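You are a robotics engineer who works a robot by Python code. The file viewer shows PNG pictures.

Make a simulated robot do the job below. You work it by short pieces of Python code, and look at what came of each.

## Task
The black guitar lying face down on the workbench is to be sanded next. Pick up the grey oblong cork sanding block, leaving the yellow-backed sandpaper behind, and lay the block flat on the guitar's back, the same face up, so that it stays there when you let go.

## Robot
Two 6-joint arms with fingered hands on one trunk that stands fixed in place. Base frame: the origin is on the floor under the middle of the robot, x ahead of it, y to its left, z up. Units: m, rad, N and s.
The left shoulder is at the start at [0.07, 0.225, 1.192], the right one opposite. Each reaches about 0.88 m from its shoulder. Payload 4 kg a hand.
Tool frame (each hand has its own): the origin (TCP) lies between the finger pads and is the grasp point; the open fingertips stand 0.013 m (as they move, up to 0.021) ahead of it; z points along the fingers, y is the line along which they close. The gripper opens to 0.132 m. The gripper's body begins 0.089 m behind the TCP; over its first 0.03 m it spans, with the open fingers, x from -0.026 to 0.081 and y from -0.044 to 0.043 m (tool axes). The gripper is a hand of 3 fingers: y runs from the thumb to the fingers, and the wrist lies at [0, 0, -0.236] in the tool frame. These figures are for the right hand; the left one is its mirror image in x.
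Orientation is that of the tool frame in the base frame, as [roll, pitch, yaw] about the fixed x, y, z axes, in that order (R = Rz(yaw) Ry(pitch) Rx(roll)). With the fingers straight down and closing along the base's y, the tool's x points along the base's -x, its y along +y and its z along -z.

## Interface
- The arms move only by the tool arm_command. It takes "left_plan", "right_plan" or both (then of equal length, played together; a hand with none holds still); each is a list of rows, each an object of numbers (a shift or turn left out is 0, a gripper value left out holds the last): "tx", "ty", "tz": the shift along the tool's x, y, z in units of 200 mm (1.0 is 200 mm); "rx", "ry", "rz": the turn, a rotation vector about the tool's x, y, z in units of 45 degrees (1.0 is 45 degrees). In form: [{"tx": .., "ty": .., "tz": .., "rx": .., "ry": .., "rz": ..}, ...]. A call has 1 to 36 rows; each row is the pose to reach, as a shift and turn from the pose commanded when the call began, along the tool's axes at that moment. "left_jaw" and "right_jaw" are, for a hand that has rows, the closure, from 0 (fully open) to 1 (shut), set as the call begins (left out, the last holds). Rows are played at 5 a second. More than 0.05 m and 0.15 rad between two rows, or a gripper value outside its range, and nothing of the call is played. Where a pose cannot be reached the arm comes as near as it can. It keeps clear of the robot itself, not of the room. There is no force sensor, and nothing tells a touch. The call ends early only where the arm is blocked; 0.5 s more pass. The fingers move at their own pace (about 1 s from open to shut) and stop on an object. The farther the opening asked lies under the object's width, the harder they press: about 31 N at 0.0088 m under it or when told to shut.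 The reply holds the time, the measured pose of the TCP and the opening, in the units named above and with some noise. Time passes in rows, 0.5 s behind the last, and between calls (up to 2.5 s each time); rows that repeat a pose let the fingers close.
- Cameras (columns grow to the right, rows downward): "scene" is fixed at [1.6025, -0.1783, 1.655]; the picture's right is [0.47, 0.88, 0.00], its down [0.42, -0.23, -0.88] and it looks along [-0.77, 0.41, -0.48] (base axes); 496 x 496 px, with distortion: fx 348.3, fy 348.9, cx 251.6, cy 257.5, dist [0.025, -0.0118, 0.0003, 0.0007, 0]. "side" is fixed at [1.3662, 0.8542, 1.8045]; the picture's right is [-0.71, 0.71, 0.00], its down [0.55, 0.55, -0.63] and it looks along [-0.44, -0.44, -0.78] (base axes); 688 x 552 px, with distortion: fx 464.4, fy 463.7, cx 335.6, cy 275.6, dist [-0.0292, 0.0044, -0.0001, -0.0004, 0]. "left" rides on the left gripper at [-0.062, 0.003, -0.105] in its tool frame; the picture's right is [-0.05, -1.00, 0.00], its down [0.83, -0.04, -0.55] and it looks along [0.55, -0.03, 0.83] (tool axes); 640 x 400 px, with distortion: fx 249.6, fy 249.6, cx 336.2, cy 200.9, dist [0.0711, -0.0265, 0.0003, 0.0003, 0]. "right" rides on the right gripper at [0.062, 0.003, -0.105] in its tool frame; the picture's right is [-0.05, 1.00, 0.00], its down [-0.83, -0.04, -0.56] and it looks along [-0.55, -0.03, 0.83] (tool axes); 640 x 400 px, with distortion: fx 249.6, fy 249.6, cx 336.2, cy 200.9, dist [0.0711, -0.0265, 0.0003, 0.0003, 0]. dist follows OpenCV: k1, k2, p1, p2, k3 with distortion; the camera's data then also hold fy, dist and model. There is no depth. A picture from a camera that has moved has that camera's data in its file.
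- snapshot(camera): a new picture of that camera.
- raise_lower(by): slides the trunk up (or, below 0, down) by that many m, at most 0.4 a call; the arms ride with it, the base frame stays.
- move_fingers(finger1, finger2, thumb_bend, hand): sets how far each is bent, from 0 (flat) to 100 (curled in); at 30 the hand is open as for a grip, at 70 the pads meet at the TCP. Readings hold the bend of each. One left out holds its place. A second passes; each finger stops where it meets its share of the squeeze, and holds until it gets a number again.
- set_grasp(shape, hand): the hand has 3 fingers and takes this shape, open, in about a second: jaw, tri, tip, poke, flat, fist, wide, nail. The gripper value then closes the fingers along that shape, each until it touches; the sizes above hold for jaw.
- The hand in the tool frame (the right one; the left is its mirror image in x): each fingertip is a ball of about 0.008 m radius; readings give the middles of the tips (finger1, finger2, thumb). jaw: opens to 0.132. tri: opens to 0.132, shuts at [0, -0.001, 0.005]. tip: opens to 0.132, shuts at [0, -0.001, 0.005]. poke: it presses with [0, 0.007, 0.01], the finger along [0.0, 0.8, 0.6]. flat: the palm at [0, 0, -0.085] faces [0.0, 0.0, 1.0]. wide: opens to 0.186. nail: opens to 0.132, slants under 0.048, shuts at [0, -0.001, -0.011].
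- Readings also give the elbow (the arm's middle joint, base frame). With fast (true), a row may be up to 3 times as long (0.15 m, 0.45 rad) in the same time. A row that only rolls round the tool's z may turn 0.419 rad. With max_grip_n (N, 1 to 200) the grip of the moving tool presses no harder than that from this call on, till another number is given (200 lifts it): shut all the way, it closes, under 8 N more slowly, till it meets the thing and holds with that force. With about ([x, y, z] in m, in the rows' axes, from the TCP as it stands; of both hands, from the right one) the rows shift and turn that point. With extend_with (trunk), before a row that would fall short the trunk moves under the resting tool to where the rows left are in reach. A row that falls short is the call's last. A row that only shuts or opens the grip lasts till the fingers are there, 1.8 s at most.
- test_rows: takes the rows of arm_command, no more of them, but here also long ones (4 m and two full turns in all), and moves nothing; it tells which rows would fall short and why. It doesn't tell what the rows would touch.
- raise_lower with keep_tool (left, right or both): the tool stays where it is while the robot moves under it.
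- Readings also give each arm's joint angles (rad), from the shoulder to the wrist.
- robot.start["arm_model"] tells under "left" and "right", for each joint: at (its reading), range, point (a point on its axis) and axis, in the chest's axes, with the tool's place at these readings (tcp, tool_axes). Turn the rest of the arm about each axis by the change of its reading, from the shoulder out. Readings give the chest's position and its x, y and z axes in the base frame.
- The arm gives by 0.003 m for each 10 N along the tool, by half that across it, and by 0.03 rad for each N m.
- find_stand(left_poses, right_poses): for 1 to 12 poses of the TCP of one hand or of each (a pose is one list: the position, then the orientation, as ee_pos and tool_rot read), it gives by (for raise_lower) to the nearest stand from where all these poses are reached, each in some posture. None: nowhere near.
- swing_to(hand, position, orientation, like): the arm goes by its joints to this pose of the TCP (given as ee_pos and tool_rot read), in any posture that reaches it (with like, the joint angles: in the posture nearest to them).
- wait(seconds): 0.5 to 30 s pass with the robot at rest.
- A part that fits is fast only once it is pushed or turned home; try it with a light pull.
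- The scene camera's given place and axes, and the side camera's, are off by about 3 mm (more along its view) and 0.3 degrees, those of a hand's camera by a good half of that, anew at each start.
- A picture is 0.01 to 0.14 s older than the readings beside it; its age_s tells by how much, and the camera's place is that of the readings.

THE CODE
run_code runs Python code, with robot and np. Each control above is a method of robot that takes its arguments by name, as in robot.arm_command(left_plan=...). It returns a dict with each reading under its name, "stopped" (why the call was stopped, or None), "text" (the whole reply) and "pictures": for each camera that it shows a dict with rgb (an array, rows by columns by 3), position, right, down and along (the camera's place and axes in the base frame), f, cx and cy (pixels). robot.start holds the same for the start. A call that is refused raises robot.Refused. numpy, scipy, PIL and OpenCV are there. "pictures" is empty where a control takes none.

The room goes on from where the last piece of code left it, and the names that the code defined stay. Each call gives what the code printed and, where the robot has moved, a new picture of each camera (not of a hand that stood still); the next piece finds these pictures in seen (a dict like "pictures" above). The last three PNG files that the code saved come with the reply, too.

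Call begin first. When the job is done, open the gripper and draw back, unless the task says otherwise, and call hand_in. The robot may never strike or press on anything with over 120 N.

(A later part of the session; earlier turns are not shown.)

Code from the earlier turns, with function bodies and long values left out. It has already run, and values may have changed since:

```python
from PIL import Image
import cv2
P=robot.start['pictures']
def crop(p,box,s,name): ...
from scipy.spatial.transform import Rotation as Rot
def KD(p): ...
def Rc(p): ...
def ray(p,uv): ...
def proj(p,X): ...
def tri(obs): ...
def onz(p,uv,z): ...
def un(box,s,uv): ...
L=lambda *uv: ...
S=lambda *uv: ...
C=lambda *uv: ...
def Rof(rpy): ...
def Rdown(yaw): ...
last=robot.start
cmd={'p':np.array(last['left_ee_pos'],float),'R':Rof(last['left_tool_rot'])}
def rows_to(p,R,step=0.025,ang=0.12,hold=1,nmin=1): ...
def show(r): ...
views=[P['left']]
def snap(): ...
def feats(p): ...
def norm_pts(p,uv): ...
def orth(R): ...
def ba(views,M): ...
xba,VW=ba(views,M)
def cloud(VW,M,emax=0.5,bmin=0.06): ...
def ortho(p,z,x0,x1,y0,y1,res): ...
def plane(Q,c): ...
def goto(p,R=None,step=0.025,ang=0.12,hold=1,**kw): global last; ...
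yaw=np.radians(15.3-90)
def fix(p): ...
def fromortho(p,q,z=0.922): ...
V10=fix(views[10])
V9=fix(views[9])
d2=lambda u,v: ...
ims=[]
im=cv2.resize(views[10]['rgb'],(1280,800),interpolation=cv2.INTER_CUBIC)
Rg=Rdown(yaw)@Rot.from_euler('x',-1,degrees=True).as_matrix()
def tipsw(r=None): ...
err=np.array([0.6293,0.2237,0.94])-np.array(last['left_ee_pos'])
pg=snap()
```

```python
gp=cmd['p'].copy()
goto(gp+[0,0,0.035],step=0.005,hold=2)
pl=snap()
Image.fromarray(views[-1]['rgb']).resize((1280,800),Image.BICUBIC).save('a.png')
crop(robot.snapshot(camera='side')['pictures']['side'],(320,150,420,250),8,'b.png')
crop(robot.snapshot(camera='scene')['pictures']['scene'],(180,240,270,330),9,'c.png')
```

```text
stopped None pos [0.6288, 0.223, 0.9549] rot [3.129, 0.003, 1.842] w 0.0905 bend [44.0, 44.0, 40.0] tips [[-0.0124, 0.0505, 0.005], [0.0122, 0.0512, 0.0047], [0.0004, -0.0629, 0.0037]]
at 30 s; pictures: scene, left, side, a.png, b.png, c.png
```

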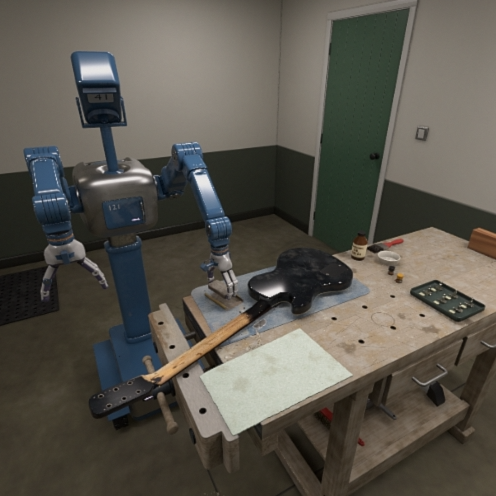

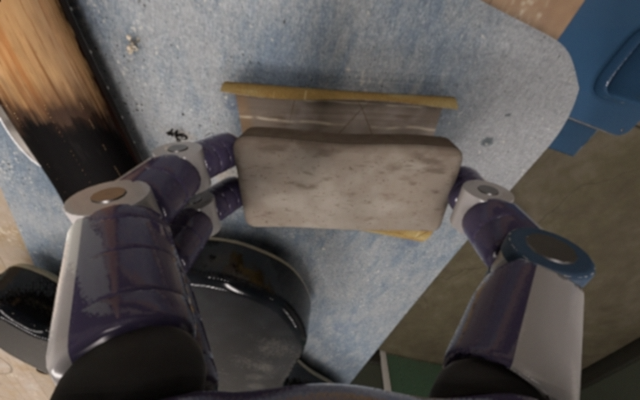

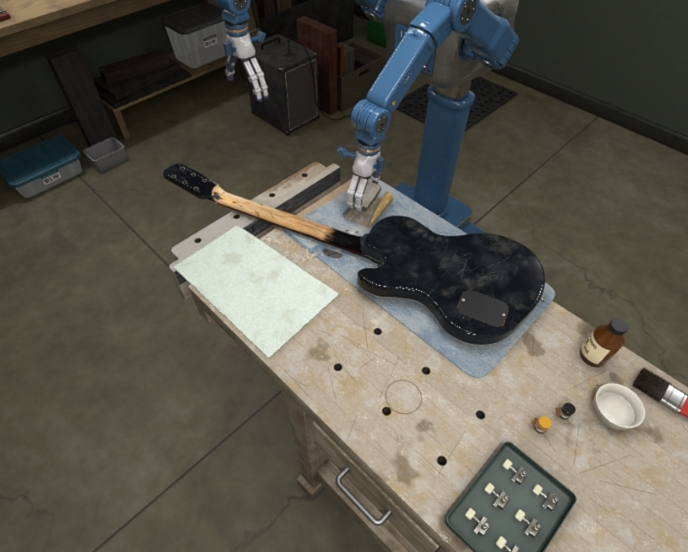

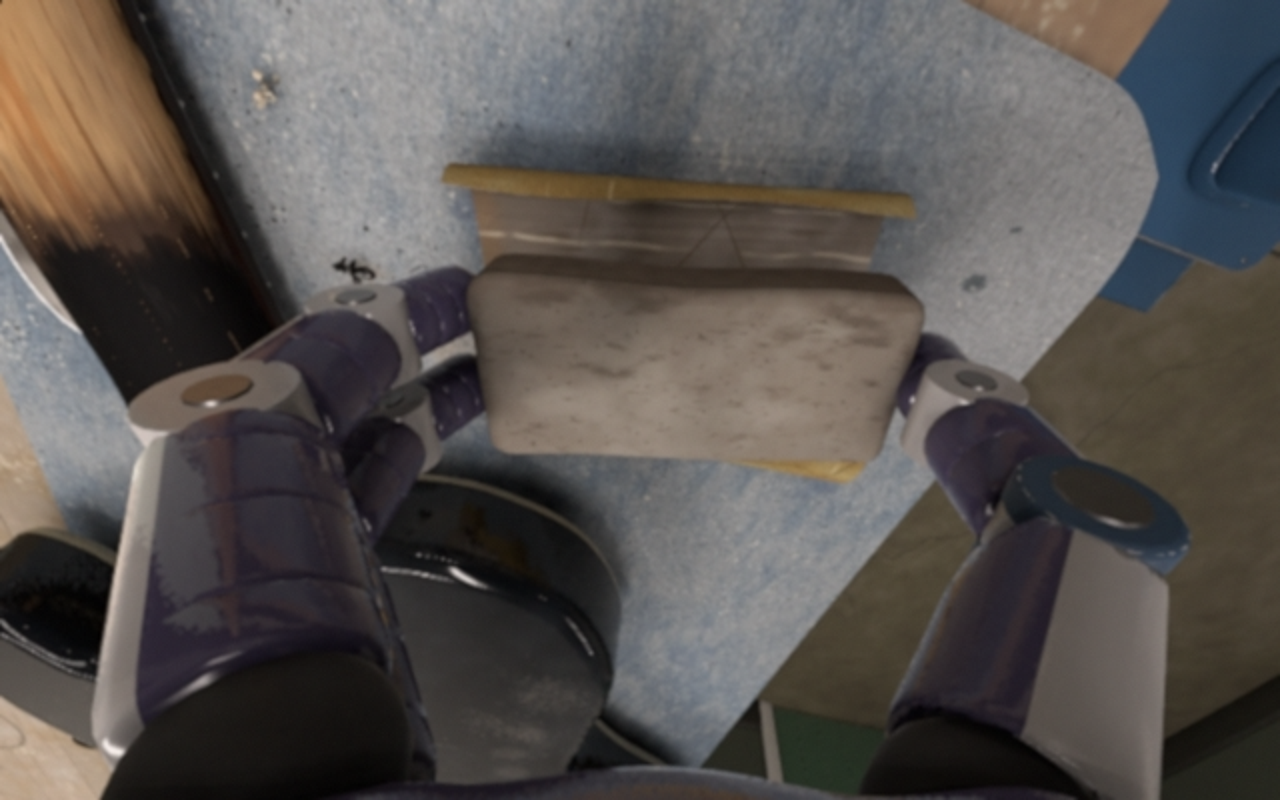

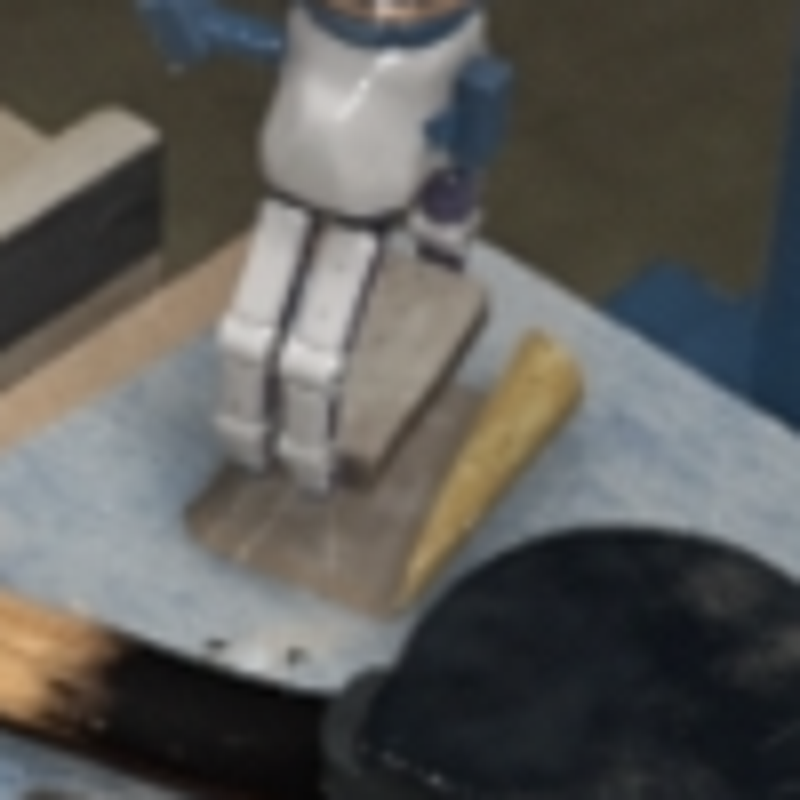

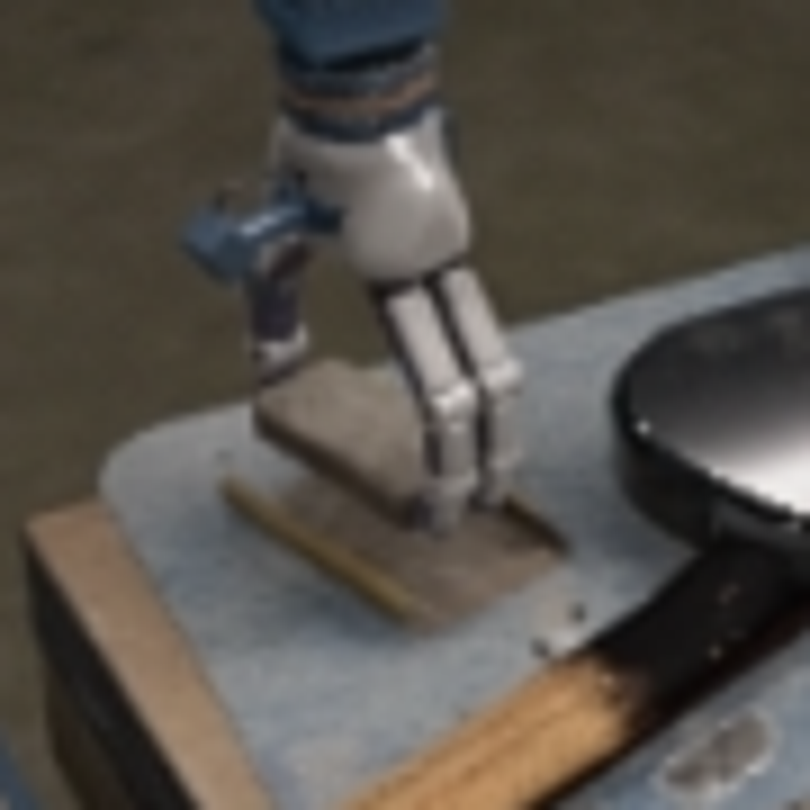

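```python
goto([gp[0],gp[1],1.035],step=0.015,hold=0)
Rp=Rdown(np.radians(5))@Rot.from_euler('x',-1,degrees=True).as_matrix()
goto([0.645,0.43,1.035],Rp,step=0.015,ang=0.08,hold=1)
goto([0.661,0.442,1.0],step=0.008,hold=2)
print(last['text'])
ph=snap()
Image.fromarray(views[-1]['rgb']).resize((1280,800),Image.BICUBIC).save('a.png')
crop(robot.snapshot(camera='side')['pictures']['side'],(360,170,500,310),6,'b.png')
crop(robot.snapshot(camera='scene')['pictures']['scene'],(240,210,360,330),7,'c.png')
```

```text
stopped None pos [0.6253, 0.2229, 1.0354] rot [3.129, 0.003, 1.842] w 0.0905 bend [44.0, 44.0, 40.0] tips [[-0.0124, 0.0505, 0.005], [0.0122, 0.0512, 0.0047], [0.0004, -0.0629, 0.0037]]
stopped None pos [0.6441, 0.4311, 1.0359] rot [3.127, -0.006, -3.052] w 0.0905 bend [44.0, 44.0, 40.0] tips [[-0.0124, 0.0505, 0.005], [0.0122, 0.0512, 0.0047], [0.0004, -0.0629, 0.0037]]
stopped None pos [0.6604, 0.4413, 0.9986] rot [3.128, -0.006, -3.056] w 0.0902 bend [44.0, 44.0, 40.0] tips [[-0.0124, 0.0505, 0.005], [0.0122, 0.0512, 0.0047], [0.0008, -0.0623, 0.0034]]
time_s: 38.6
left_ee_pos: [0.6604, 0.4413, 0.9986]
left_tool_rot: [3.128, -0.006, -3.056]
left_width: 0.0902
left_shape: jaw
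left_bend: [44.0, 44.0, 40.0]
left_fingertips: [[-0.0124, 0.0505, 0.005], [0.0122, 0.0512, 0.0047], [0.0008, -0.0623, 0.0034]]
left_joint angles: [2.117, 0.396, 0.0, 0.838, -0.222, -1.234, 1.384]
left_elbow: [0.339, 0.3502, 1.3219]
right_ee_pos: [0.6611, -0.2251, 1.1126]
right_tool_rot: [3.141, 0.002, 3.141]
right_width: 0.1318
right_shape: jaw
right_bend: [30.0, 30.0, 30.0]
right_fingertips: [[0.0121, 0.074, 0.0055], [-0.0116, 0.0738, 0.0053], [-0.0005, -0.0748, 0.0042]]
right_joint angles: [2.36, 0.0, 0.0, 1.002, 0.0, -1.339, -1.571]
right_elbow: [0.3163, -0.2272, 1.3984]
left joints allow a turn about the tool's z of: [4.363, -1.571]
trunk travel left (down, up): [-0.725, 0.115]
chest position: [0.0224, 0.001, 1.1921]
chest axes: [[0.9998, 0.0, -0.0193], [0.0, 1.0, -0.0001], [0.0193, 0.0001, 0.9998]]
at 39 s; pictures: scene, left, side, a.png, b.png, c.png
```

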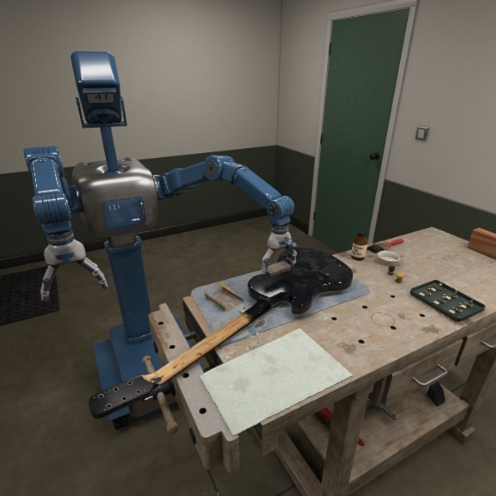

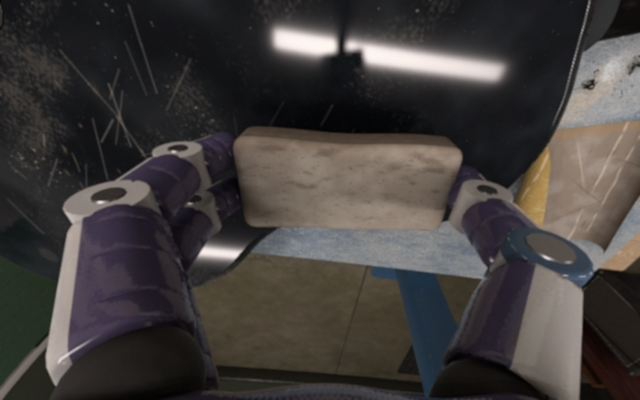

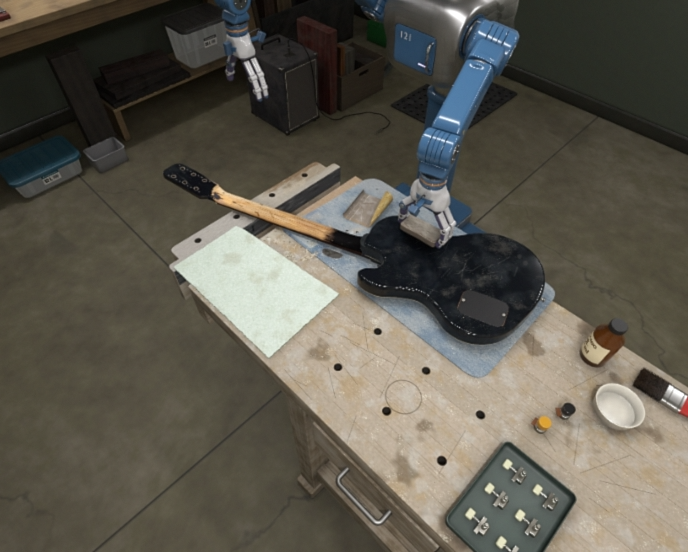

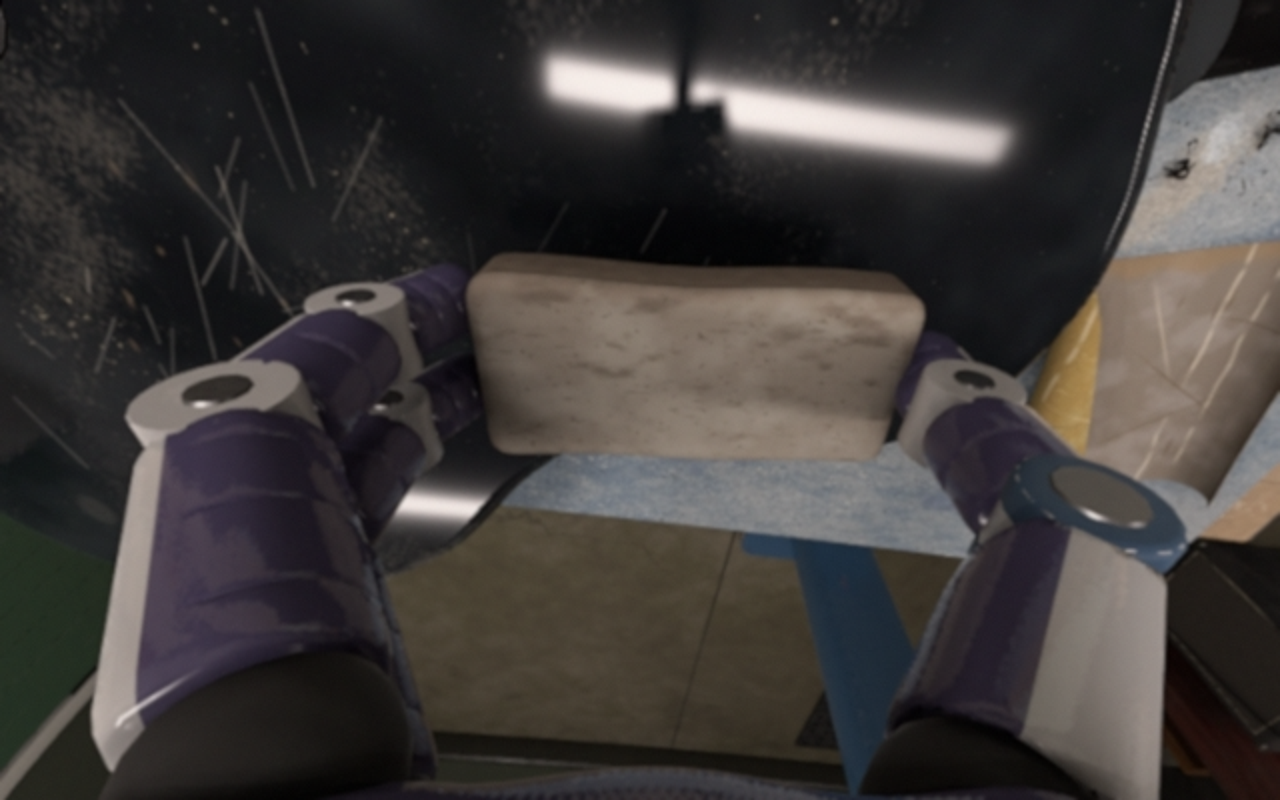

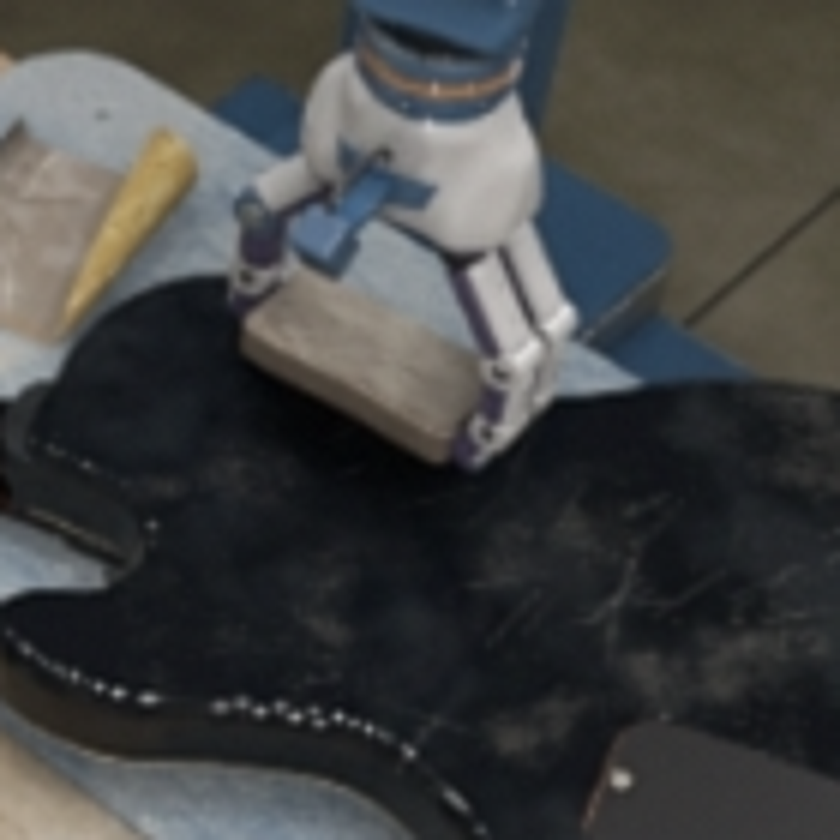

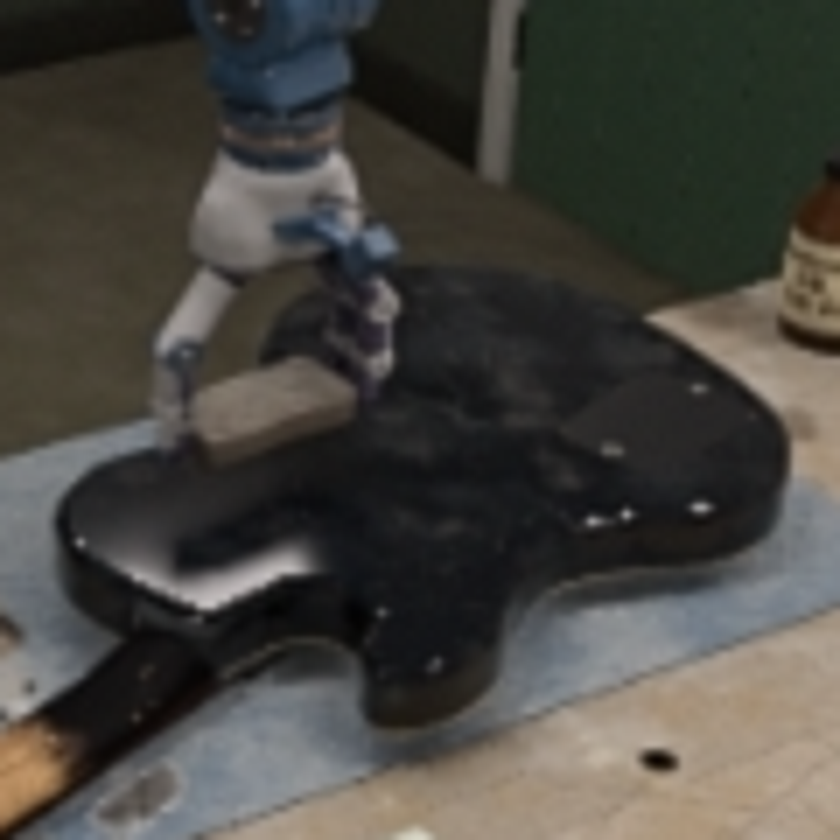

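```python
Rd=Rof([3.129,0.003,last['left_tool_rot'][2]])
Rp2=cmd['R']@Rof(last['left_tool_rot']).T@Rd
goto([0.663,0.442,0.979],Rp2,step=0.005,hold=2)
ref=cv2.cvtColor(snap()['rgb'],cv2.COLOR_RGB2GRAY).astype(np.float32)
def blockshift(p):
    g=cv2.cvtColor(p['rgb'],cv2.COLOR_RGB2GRAY).astype(np.float32); out=[]
    for (u,v) in ((275,160),(420,165),(285,205),(400,208)):
        hp=lambda a:cv2.GaussianBlur(a,(0,0),1)-cv2.GaussianBlur(a,(0,0),5)
        a=cv2.resize(hp(ref)[v-14:v+14,u-22:u+22],None,fx=5,fy=5,interpolation=cv2.INTER_CUBIC)
        b=cv2.resize(hp(g)[v-20:v+20,u-28:u+28],None,fx=5,fy=5,interpolation=cv2.INTER_CUBIC)
        _,mx,_,loc=cv2.minMaxLoc(cv2.matchTemplate(b,a,cv2.TM_CCOEFF_NORMED)); out.append((round(loc[0]/5-6,1),round(loc[1]/5-6,1),round(mx,2)))
    return out
print('vs grasp',blockshift(pg))
for k in range(6):
    goto(cmd['p']+[0,0,-0.0015],hold=1)
    s=blockshift(snap()); print('  cmd z',cmd['p'][2],s)
    if max(abs(a[1]) for a in s)>=0.6 or last['left_ee_pos'][2]<0.9712: break
Image.fromarray(views[-1]['rgb']).resize((1280,800),Image.BICUBIC).save('a.png')
crop(robot.snapshot(camera='side')['pictures']['side'],(380,190,480,290),8,'b.png')
crop(robot.snapshot(camera='scene')['pictures']['scene'],(240,230,320,310),10,'c.png')
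```

```text
stopped None pos [0.6624, 0.4422, 0.9793] rot [3.128, 0.003, -3.052] w 0.0902 bend [44.0, 44.0, 40.0] tips [[-0.0124, 0.0505, 0.005], [0.0122, 0.0512, 0.0047], [0.0008, -0.0623, 0.0034]]
vs grasp [(0.0, 0.4, 0.81), (0.0, 0.4, 0.96), (0.2, -0.2, 0.91), (0.4, -0.6, 0.78)]
stopped None pos [0.662, 0.4432, 0.9782] rot [3.128, 0.003, -3.052] w 0.0902 bend [44.0, 44.0, 40.0] tips [[-0.0124, 0.0505, 0.005], [0.0122, 0.0512, 0.0047], [0.0008, -0.0623, 0.0034]]
  cmd z 0.9775 [(0.0, 0.0, 0.99), (0.0, 0.0, 1.0), (0.0, 0.0, 0.99), (0.0, 0.0, 1.0)]
stopped None pos [0.6624, 0.441, 0.9772] rot [3.128, 0.003, -3.052] w 0.0902 bend [44.0, 44.0, 40.0] tips [[-0.0124, 0.0505, 0.005], [0.0122, 0.0512, 0.0047], [0.0008, -0.0623, 0.0034]]
  cmd z 0.9760000000000001 [(0.0, 0.0, 0.99), (0.0, 0.0, 1.0), (0.0, 0.0, 0.99), (0.0, 0.0, 1.0)]
stopped None pos [0.6617, 0.4431, 0.9767] rot [3.128, 0.003, -3.052] w 0.0902 bend [44.0, 44.0, 40.0] tips [[-0.0124, 0.0505, 0.005], [0.0122, 0.0512, 0.0047], [0.0008, -0.0623, 0.0034]]
  cmd z 0.9745000000000001 [(0.0, 0.0, 0.99), (0.0, 0.0, 1.0), (0.0, 0.0, 0.99), (0.0, 0.0, 0.99)]
stopped None pos [0.6616, 0.4426, 0.9739] rot [3.128, 0.003, -3.052] w 0.0902 bend [44.0, 44.0, 40.0] tips [[-0.0124, 0.0505, 0.005], [0.0122, 0.0512, 0.0047], [0.0008, -0.0623, 0.0034]]
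  cmd z 0.9730000000000002 [(0.0, 0.0, 0.99), (0.0, 0.0, 1.0), (0.0, 0.0, 0.99), (0.0, 0.0, 0.99)]
stopped None pos [0.6621, 0.4412, 0.9735] rot [3.128, 0.003, -3.052] w 0.0902 bend [44.0, 44.0, 40.0] tips [[-0.0124, 0.0505, 0.005], [0.0122, 0.0512, 0.0047], [0.0008, -0.0623, 0.0034]]
  cmd z 0.9715000000000003 [(0.0, 0.0, 0.99), (0.0, 0.0, 1.0), (0.0, 0.0, 0.99), (0.0, 0.0, 1.0)]
stopped None pos [0.6632, 0.4432, 0.9708] rot [3.128, 0.003, -3.052] w 0.0902 bend [44.0, 44.0, 40.0] tips [[-0.0124, 0.0505, 0.005], [0.0122, 0.0512, 0.0047], [0.0008, -0.0623, 0.0034]]
  cmd z 0.9700000000000003 [(-0.2, 0.2, 0.99), (0.0, 0.0, 1.0), (0.0, 0.0, 0.99), (0.0, 0.0, 1.0)]
at 43 s; pictures: scene, left, side, a.png, b.png, c.png
```

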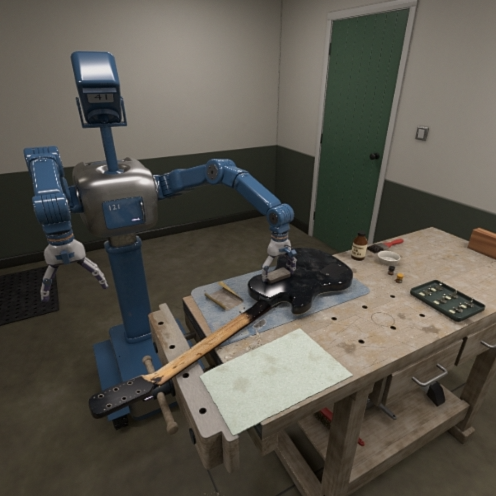

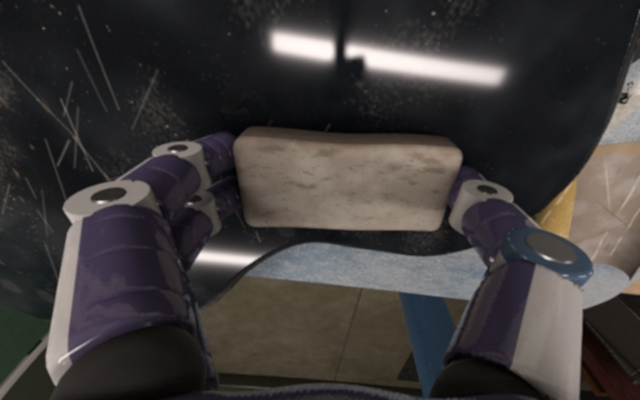

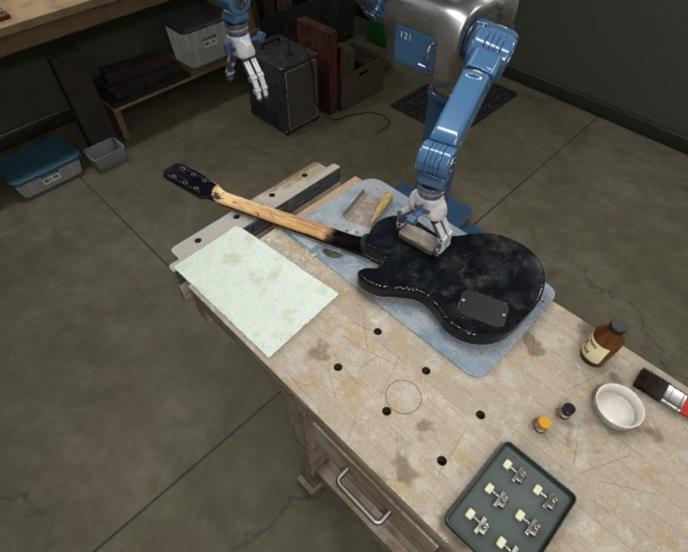

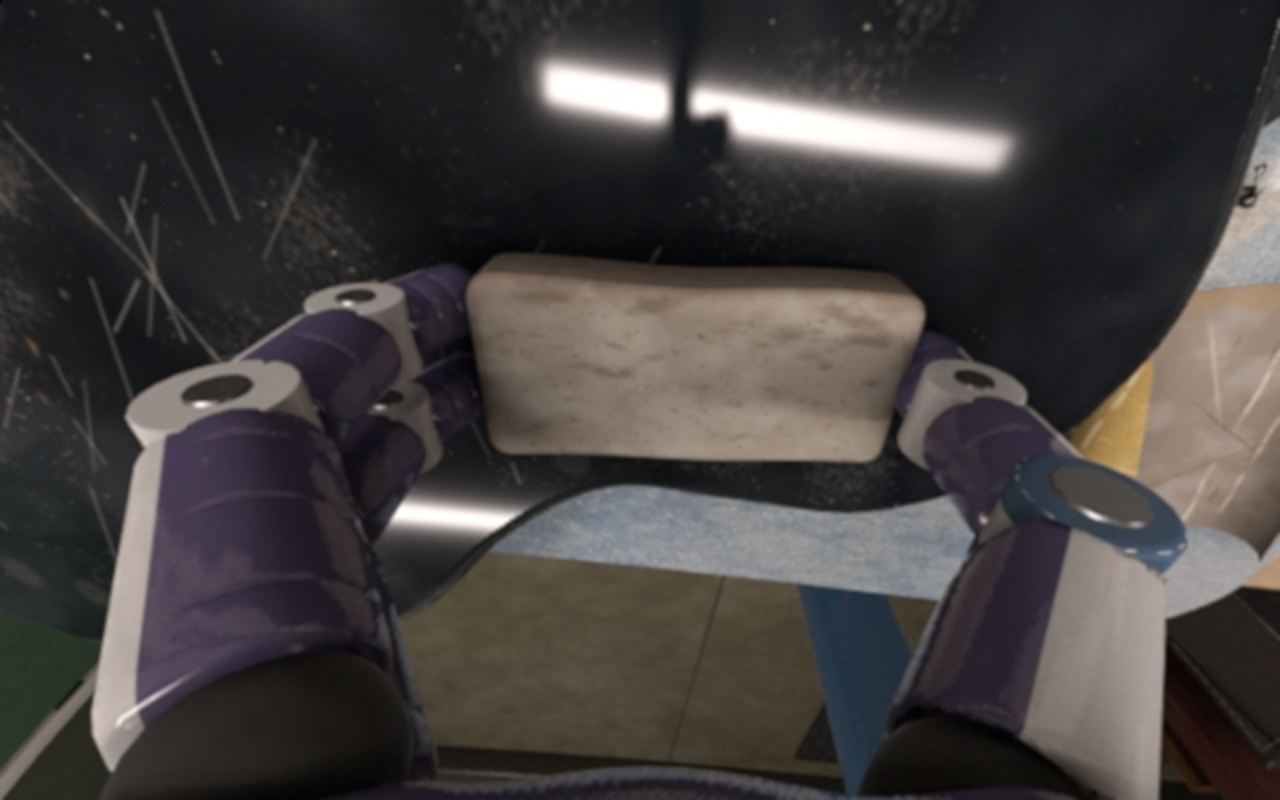

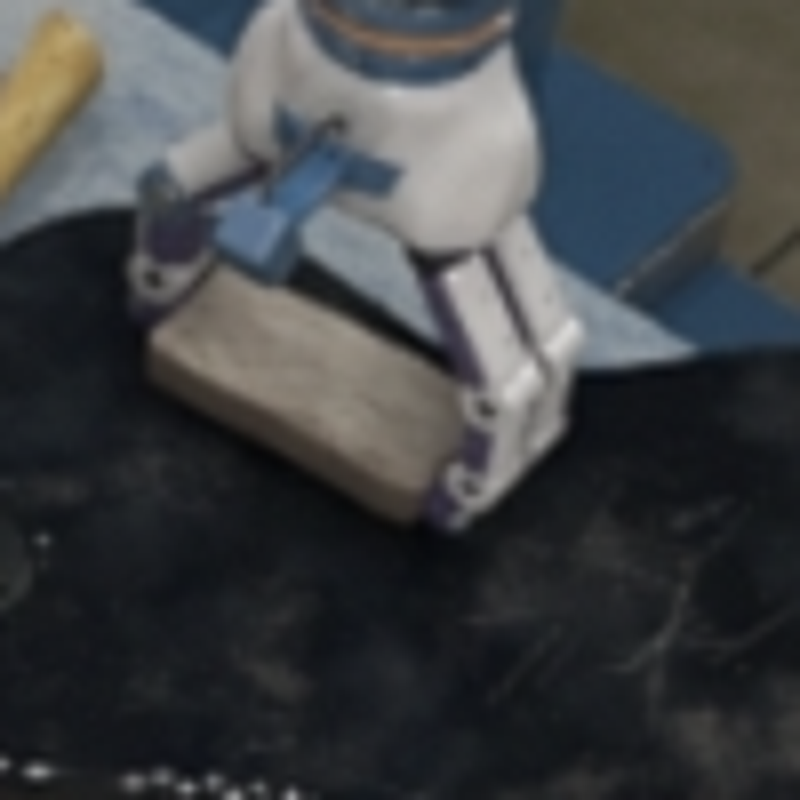

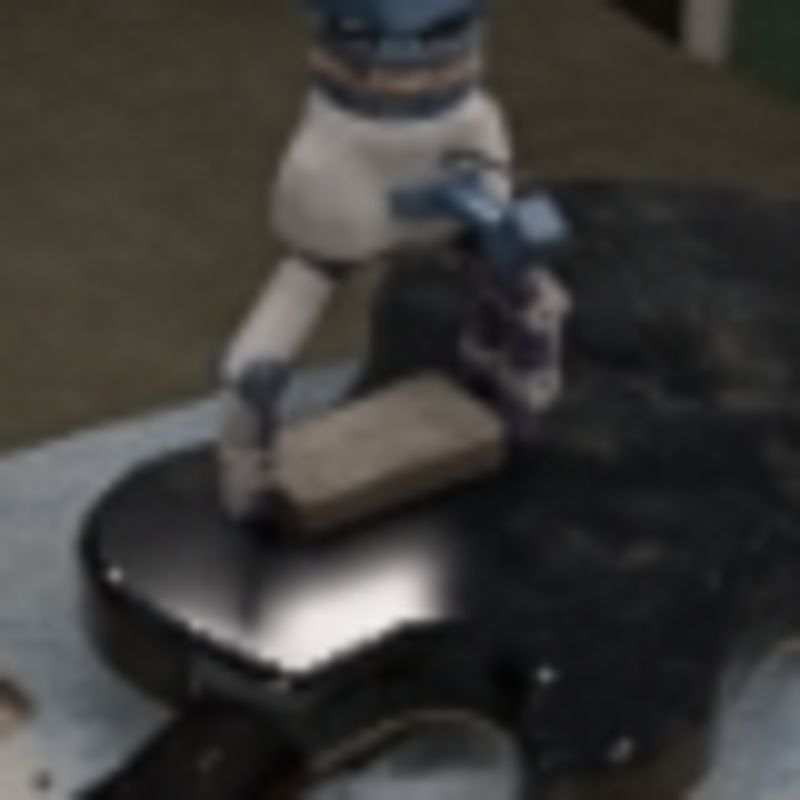

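```python
goto(cmd['p']+[0,0,-0.001],hold=2); s=blockshift(snap()); print(s)
def sh(pa,pb,u,v,w=25):
    hp=lambda p:(lambda a:cv2.GaussianBlur(a,(0,0),1)-cv2.GaussianBlur(a,(0,0),5))(cv2.cvtColor(p['rgb'],cv2.COLOR_RGB2GRAY).astype(np.float32))
    a=cv2.resize(hp(pa)[v-w:v+w,u-w:u+w],None,fx=10,fy=10,interpolation=cv2.INTER_CUBIC)
    b=cv2.resize(hp(pb)[v-w-6:v+w+6,u-w-6:u+w+6],None,fx=10,fy=10,interpolation=cv2.INTER_CUBIC)
    _,mx,_,loc=cv2.minMaxLoc(cv2.matchTemplate(b,a,cv2.TM_CCOEFF_NORMED)); return (round(loc[0]/10-6,1),round(loc[1]/10-6,1))
for i in range(-7,0):
    print(sh(views[i-1],views[i],75,115),sh(views[i-1],views[i],600,175))
```

```text
stopped None pos [0.6632, 0.4434, 0.9703] rot [3.129, 0.007, -3.053] w 0.0901 bend [44.0, 44.0, 40.0] tips [[-0.0124, 0.0505, 0.005], [0.0122, 0.0512, 0.0047], [0.0006, -0.0626, 0.0041]]
[(0.0, 0.2, 0.99), (0.2, 0.0, 1.0), (0.0, 0.2, 0.99), (0.2, 0.2, 1.0)]
(-4.0, 2.2) (1.8, 0.5)
(-2.7, 0.9) (1.3, 1.2)
(-2.7, 0.8) (2.0, 1.2)
(-2.3, 0.8) (2.2, 1.6)
(-1.1, 0.5) (1.1, 0.8)
(-3.5, 1.1) (3.3, 2.4)
(0.7, 0.4) (1.1, 0.9)
at 44 s; pictures: scene, side
```

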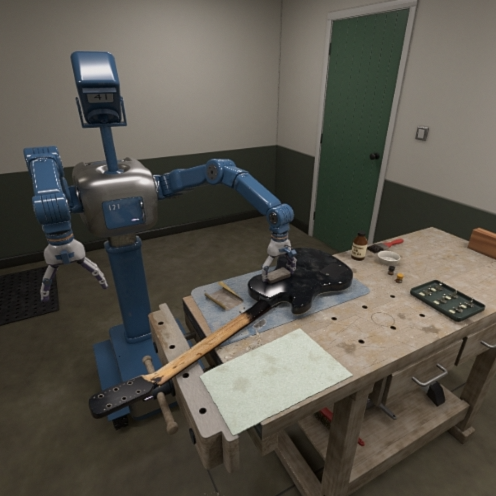

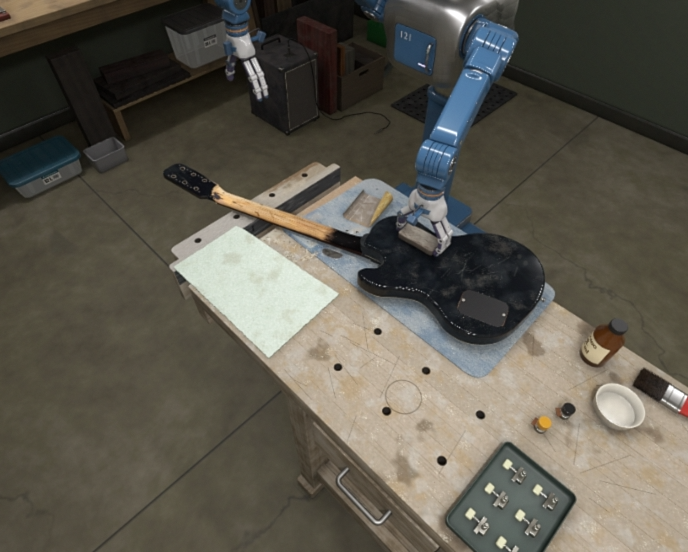

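```python
goto(cmd['p']+[0,0,0.0015],hold=6,left_jaw=0.06)
print(tipsw())
snap()
Image.fromarray(views[-1]['rgb']).resize((1280,800),Image.BICUBIC).save('a.png')
if last['left_width']>0.115:
    goto(cmd['p']+[0,0,0.04],step=0.008,hold=1)
    snap()
    Image.fromarray(views[-1]['rgb']).resize((1280,800),Image.BICUBIC).save('b.png')
```

```text
stopped None pos [0.6619, 0.4421, 0.9701] rot [3.129, 0.004, -3.051] w 0.124 bend [32.0, 32.0, 33.0] tips [[-0.0123, 0.0707, 0.0044], [0.0129, 0.071, 0.0046], [0.0, -0.0714, 0.0045]]
[[0.6678 0.5137 0.9666]
 [0.6426 0.5117 0.9663]
 [0.6684 0.3711 0.9647]]
stopped None pos [0.6635, 0.442, 1.0116] rot [3.129, 0.006, -3.051] w 0.124 bend [32.0, 32.0, 33.0] tips [[-0.0123, 0.0707, 0.0044], [0.0129, 0.071, 0.0046], [0.0, -0.0714, 0.0045]]
at 48 s; pictures: scene, left, side, a.png, b.png
```

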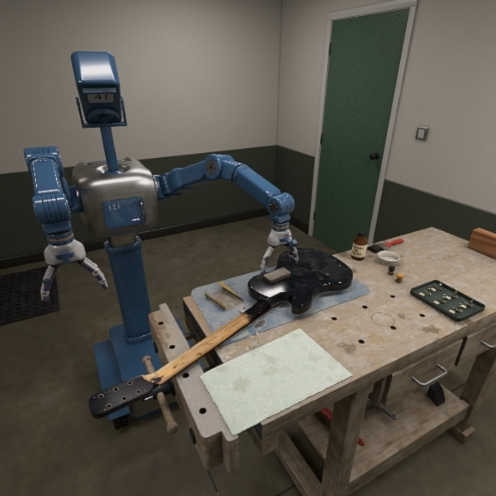

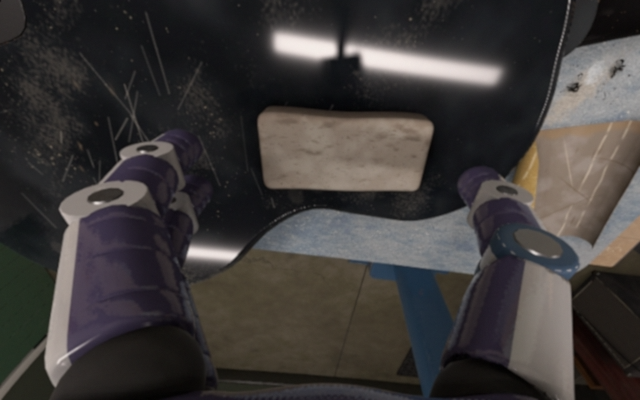

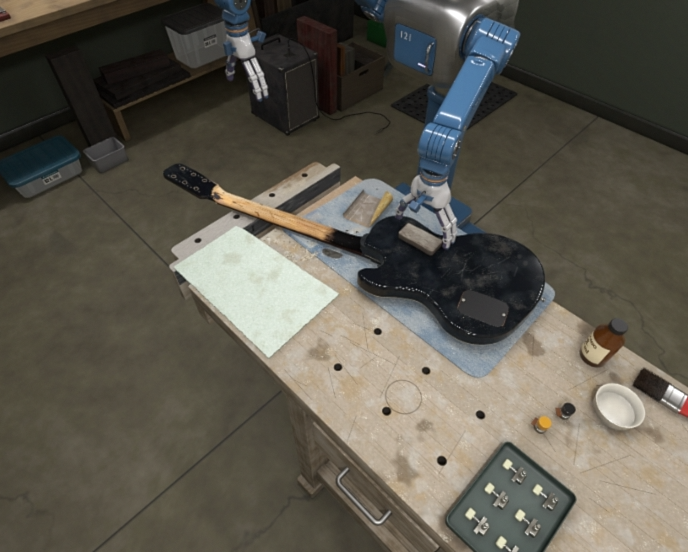

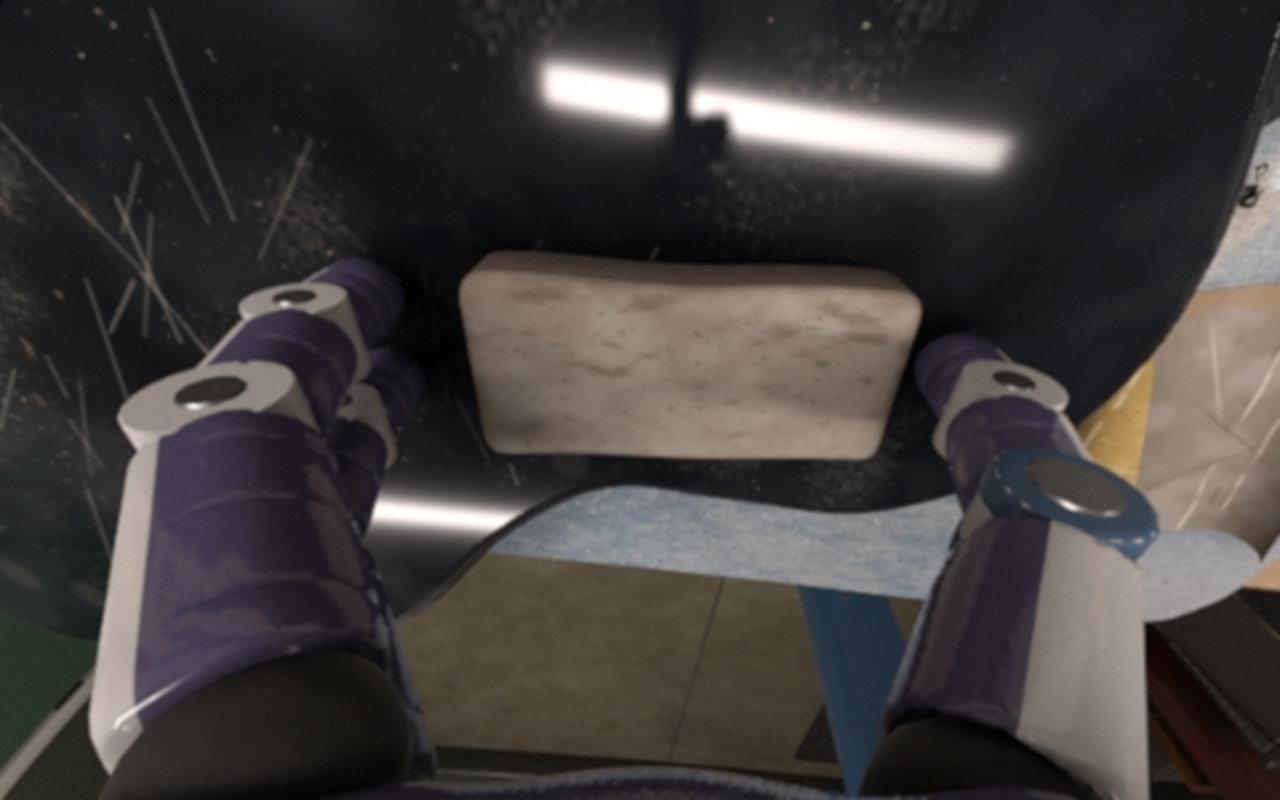

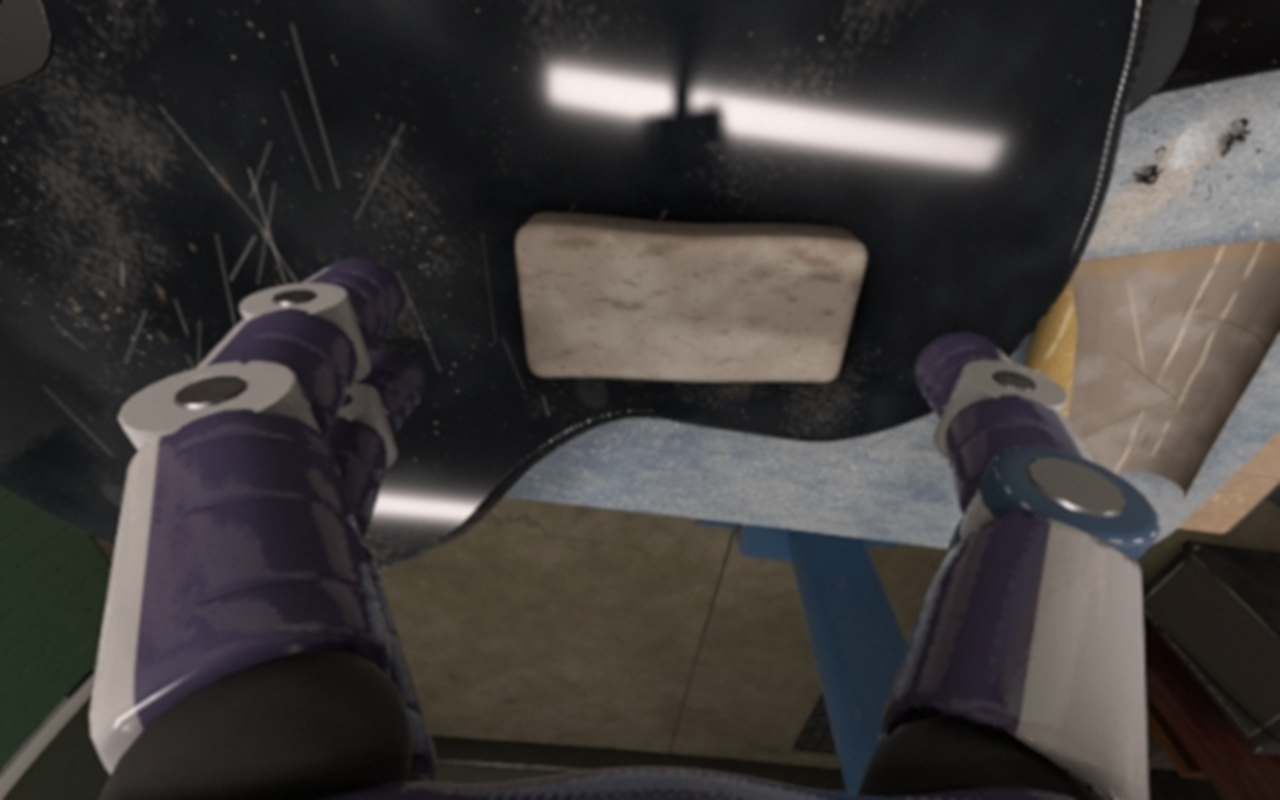

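```python
goto([0.63,0.40,1.09],left_jaw=0.0)
goto([0.60,0.24,1.14],Rdown(0))
s1=robot.snapshot(camera='side')['pictures']['side']
robot.wait(seconds=3)
s2=robot.snapshot(camera='side')['pictures']['side']
a=ortho(P['side'],0.9555,0.45,0.95,0.1,0.8,0.0008);b=ortho(s2,0.9555,0.45,0.95,0.1,0.8,0.0008)
Image.fromarray(np.vstack([a,b])).save('a.png')
print('block drift',sh(s1,s2,420,238,20))
print('guitar cover',sh(P['side'],s2,484,308,25),'head',sh(P['side'],s2,190,180,22),'paper curl',sh(P['side'],s2,385,204,7))
```

```text
stopped None pos [0.63, 0.4029, 1.0886] rot [3.123, 0.005, -3.055] w 0.1313 bend [29.0, 30.0, 30.0] tips [[-0.0119, 0.0739, 0.005], [0.0115, 0.0743, 0.005], [-0.0001, -0.0759, 0.0039]]
stopped None pos [0.6001, 0.2402, 1.1407] rot [-3.141, 0.001, 3.141] w 0.1313 bend [30.0, 30.0, 30.0] tips [[-0.0119, 0.0739, 0.005], [0.0115, 0.0743, 0.005], [-0.0001, -0.0759, 0.0039]]
block drift (0.0, 0.0)
guitar cover (0.0, 0.0) head (0.0, 0.0) paper curl (-0.6, 0.6)
at 54 s; pictures: scene, left, side, a.png
```

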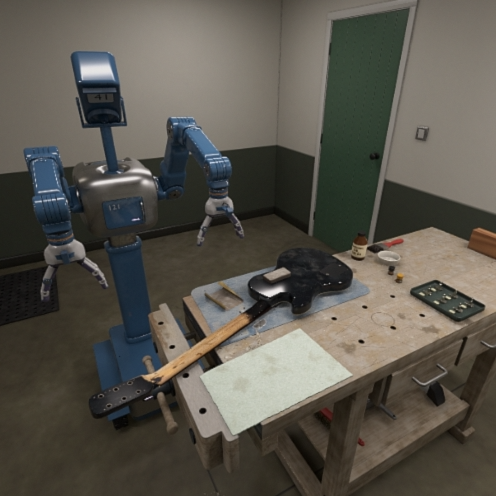

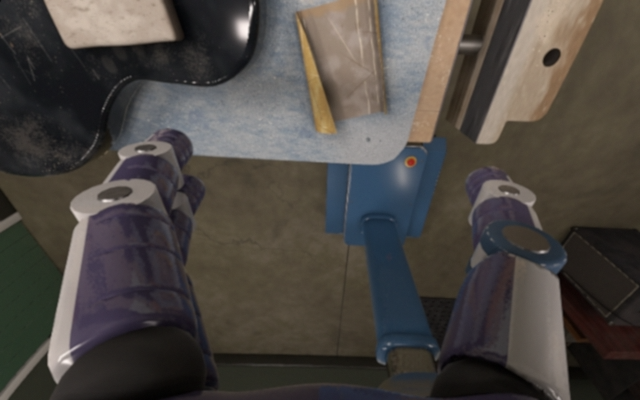

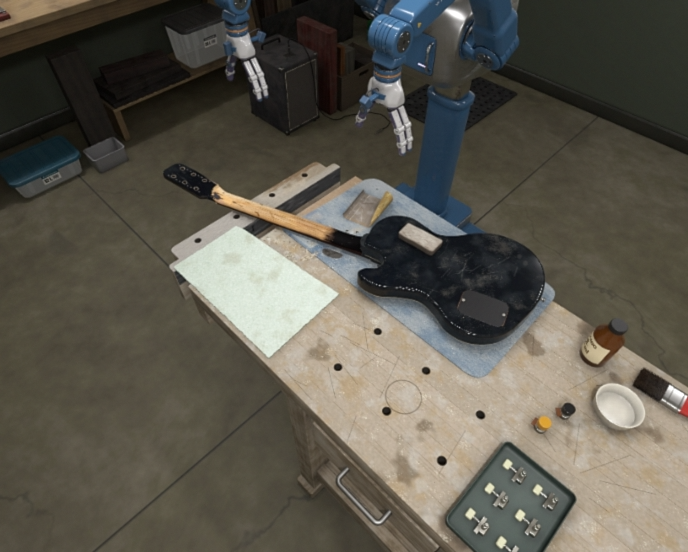

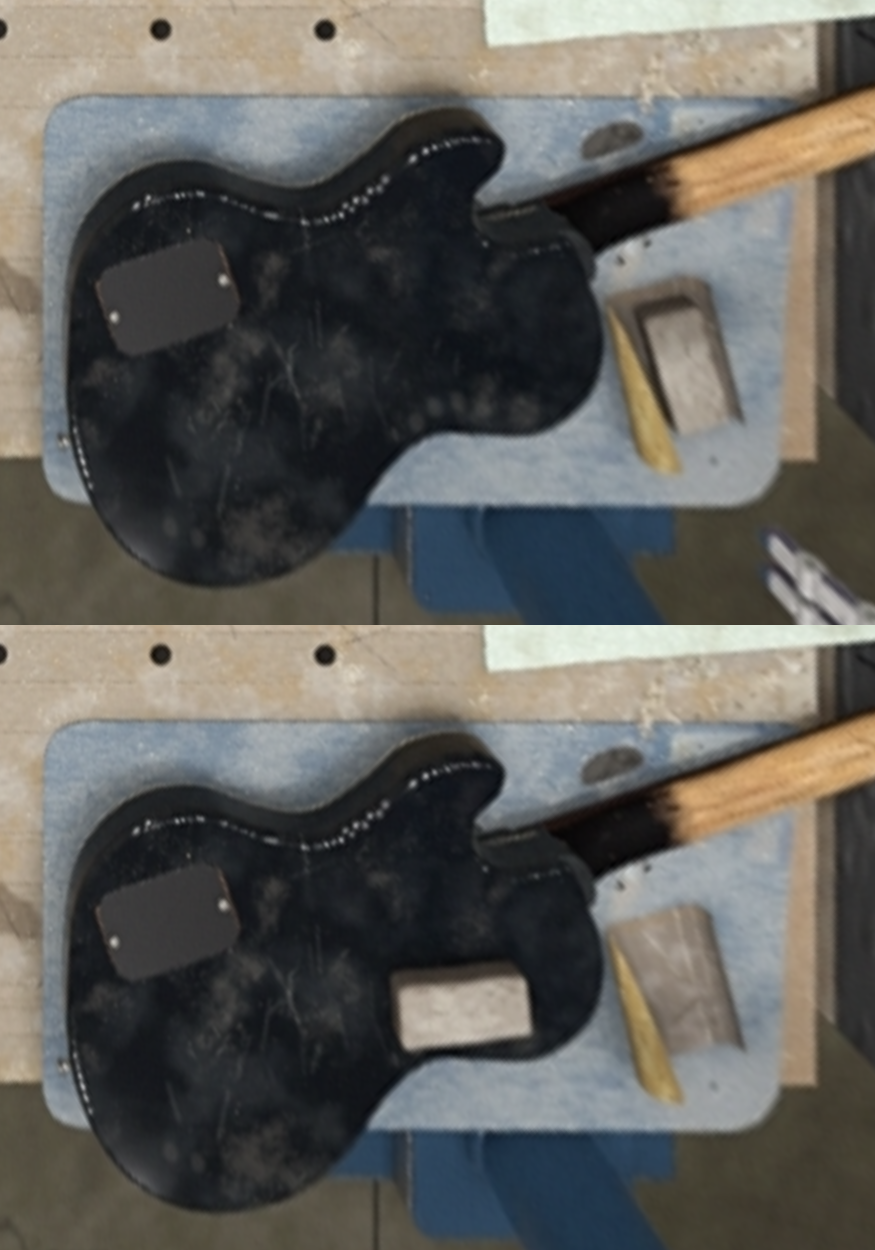

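Request:
hand_in()

```text
Handed in.
```

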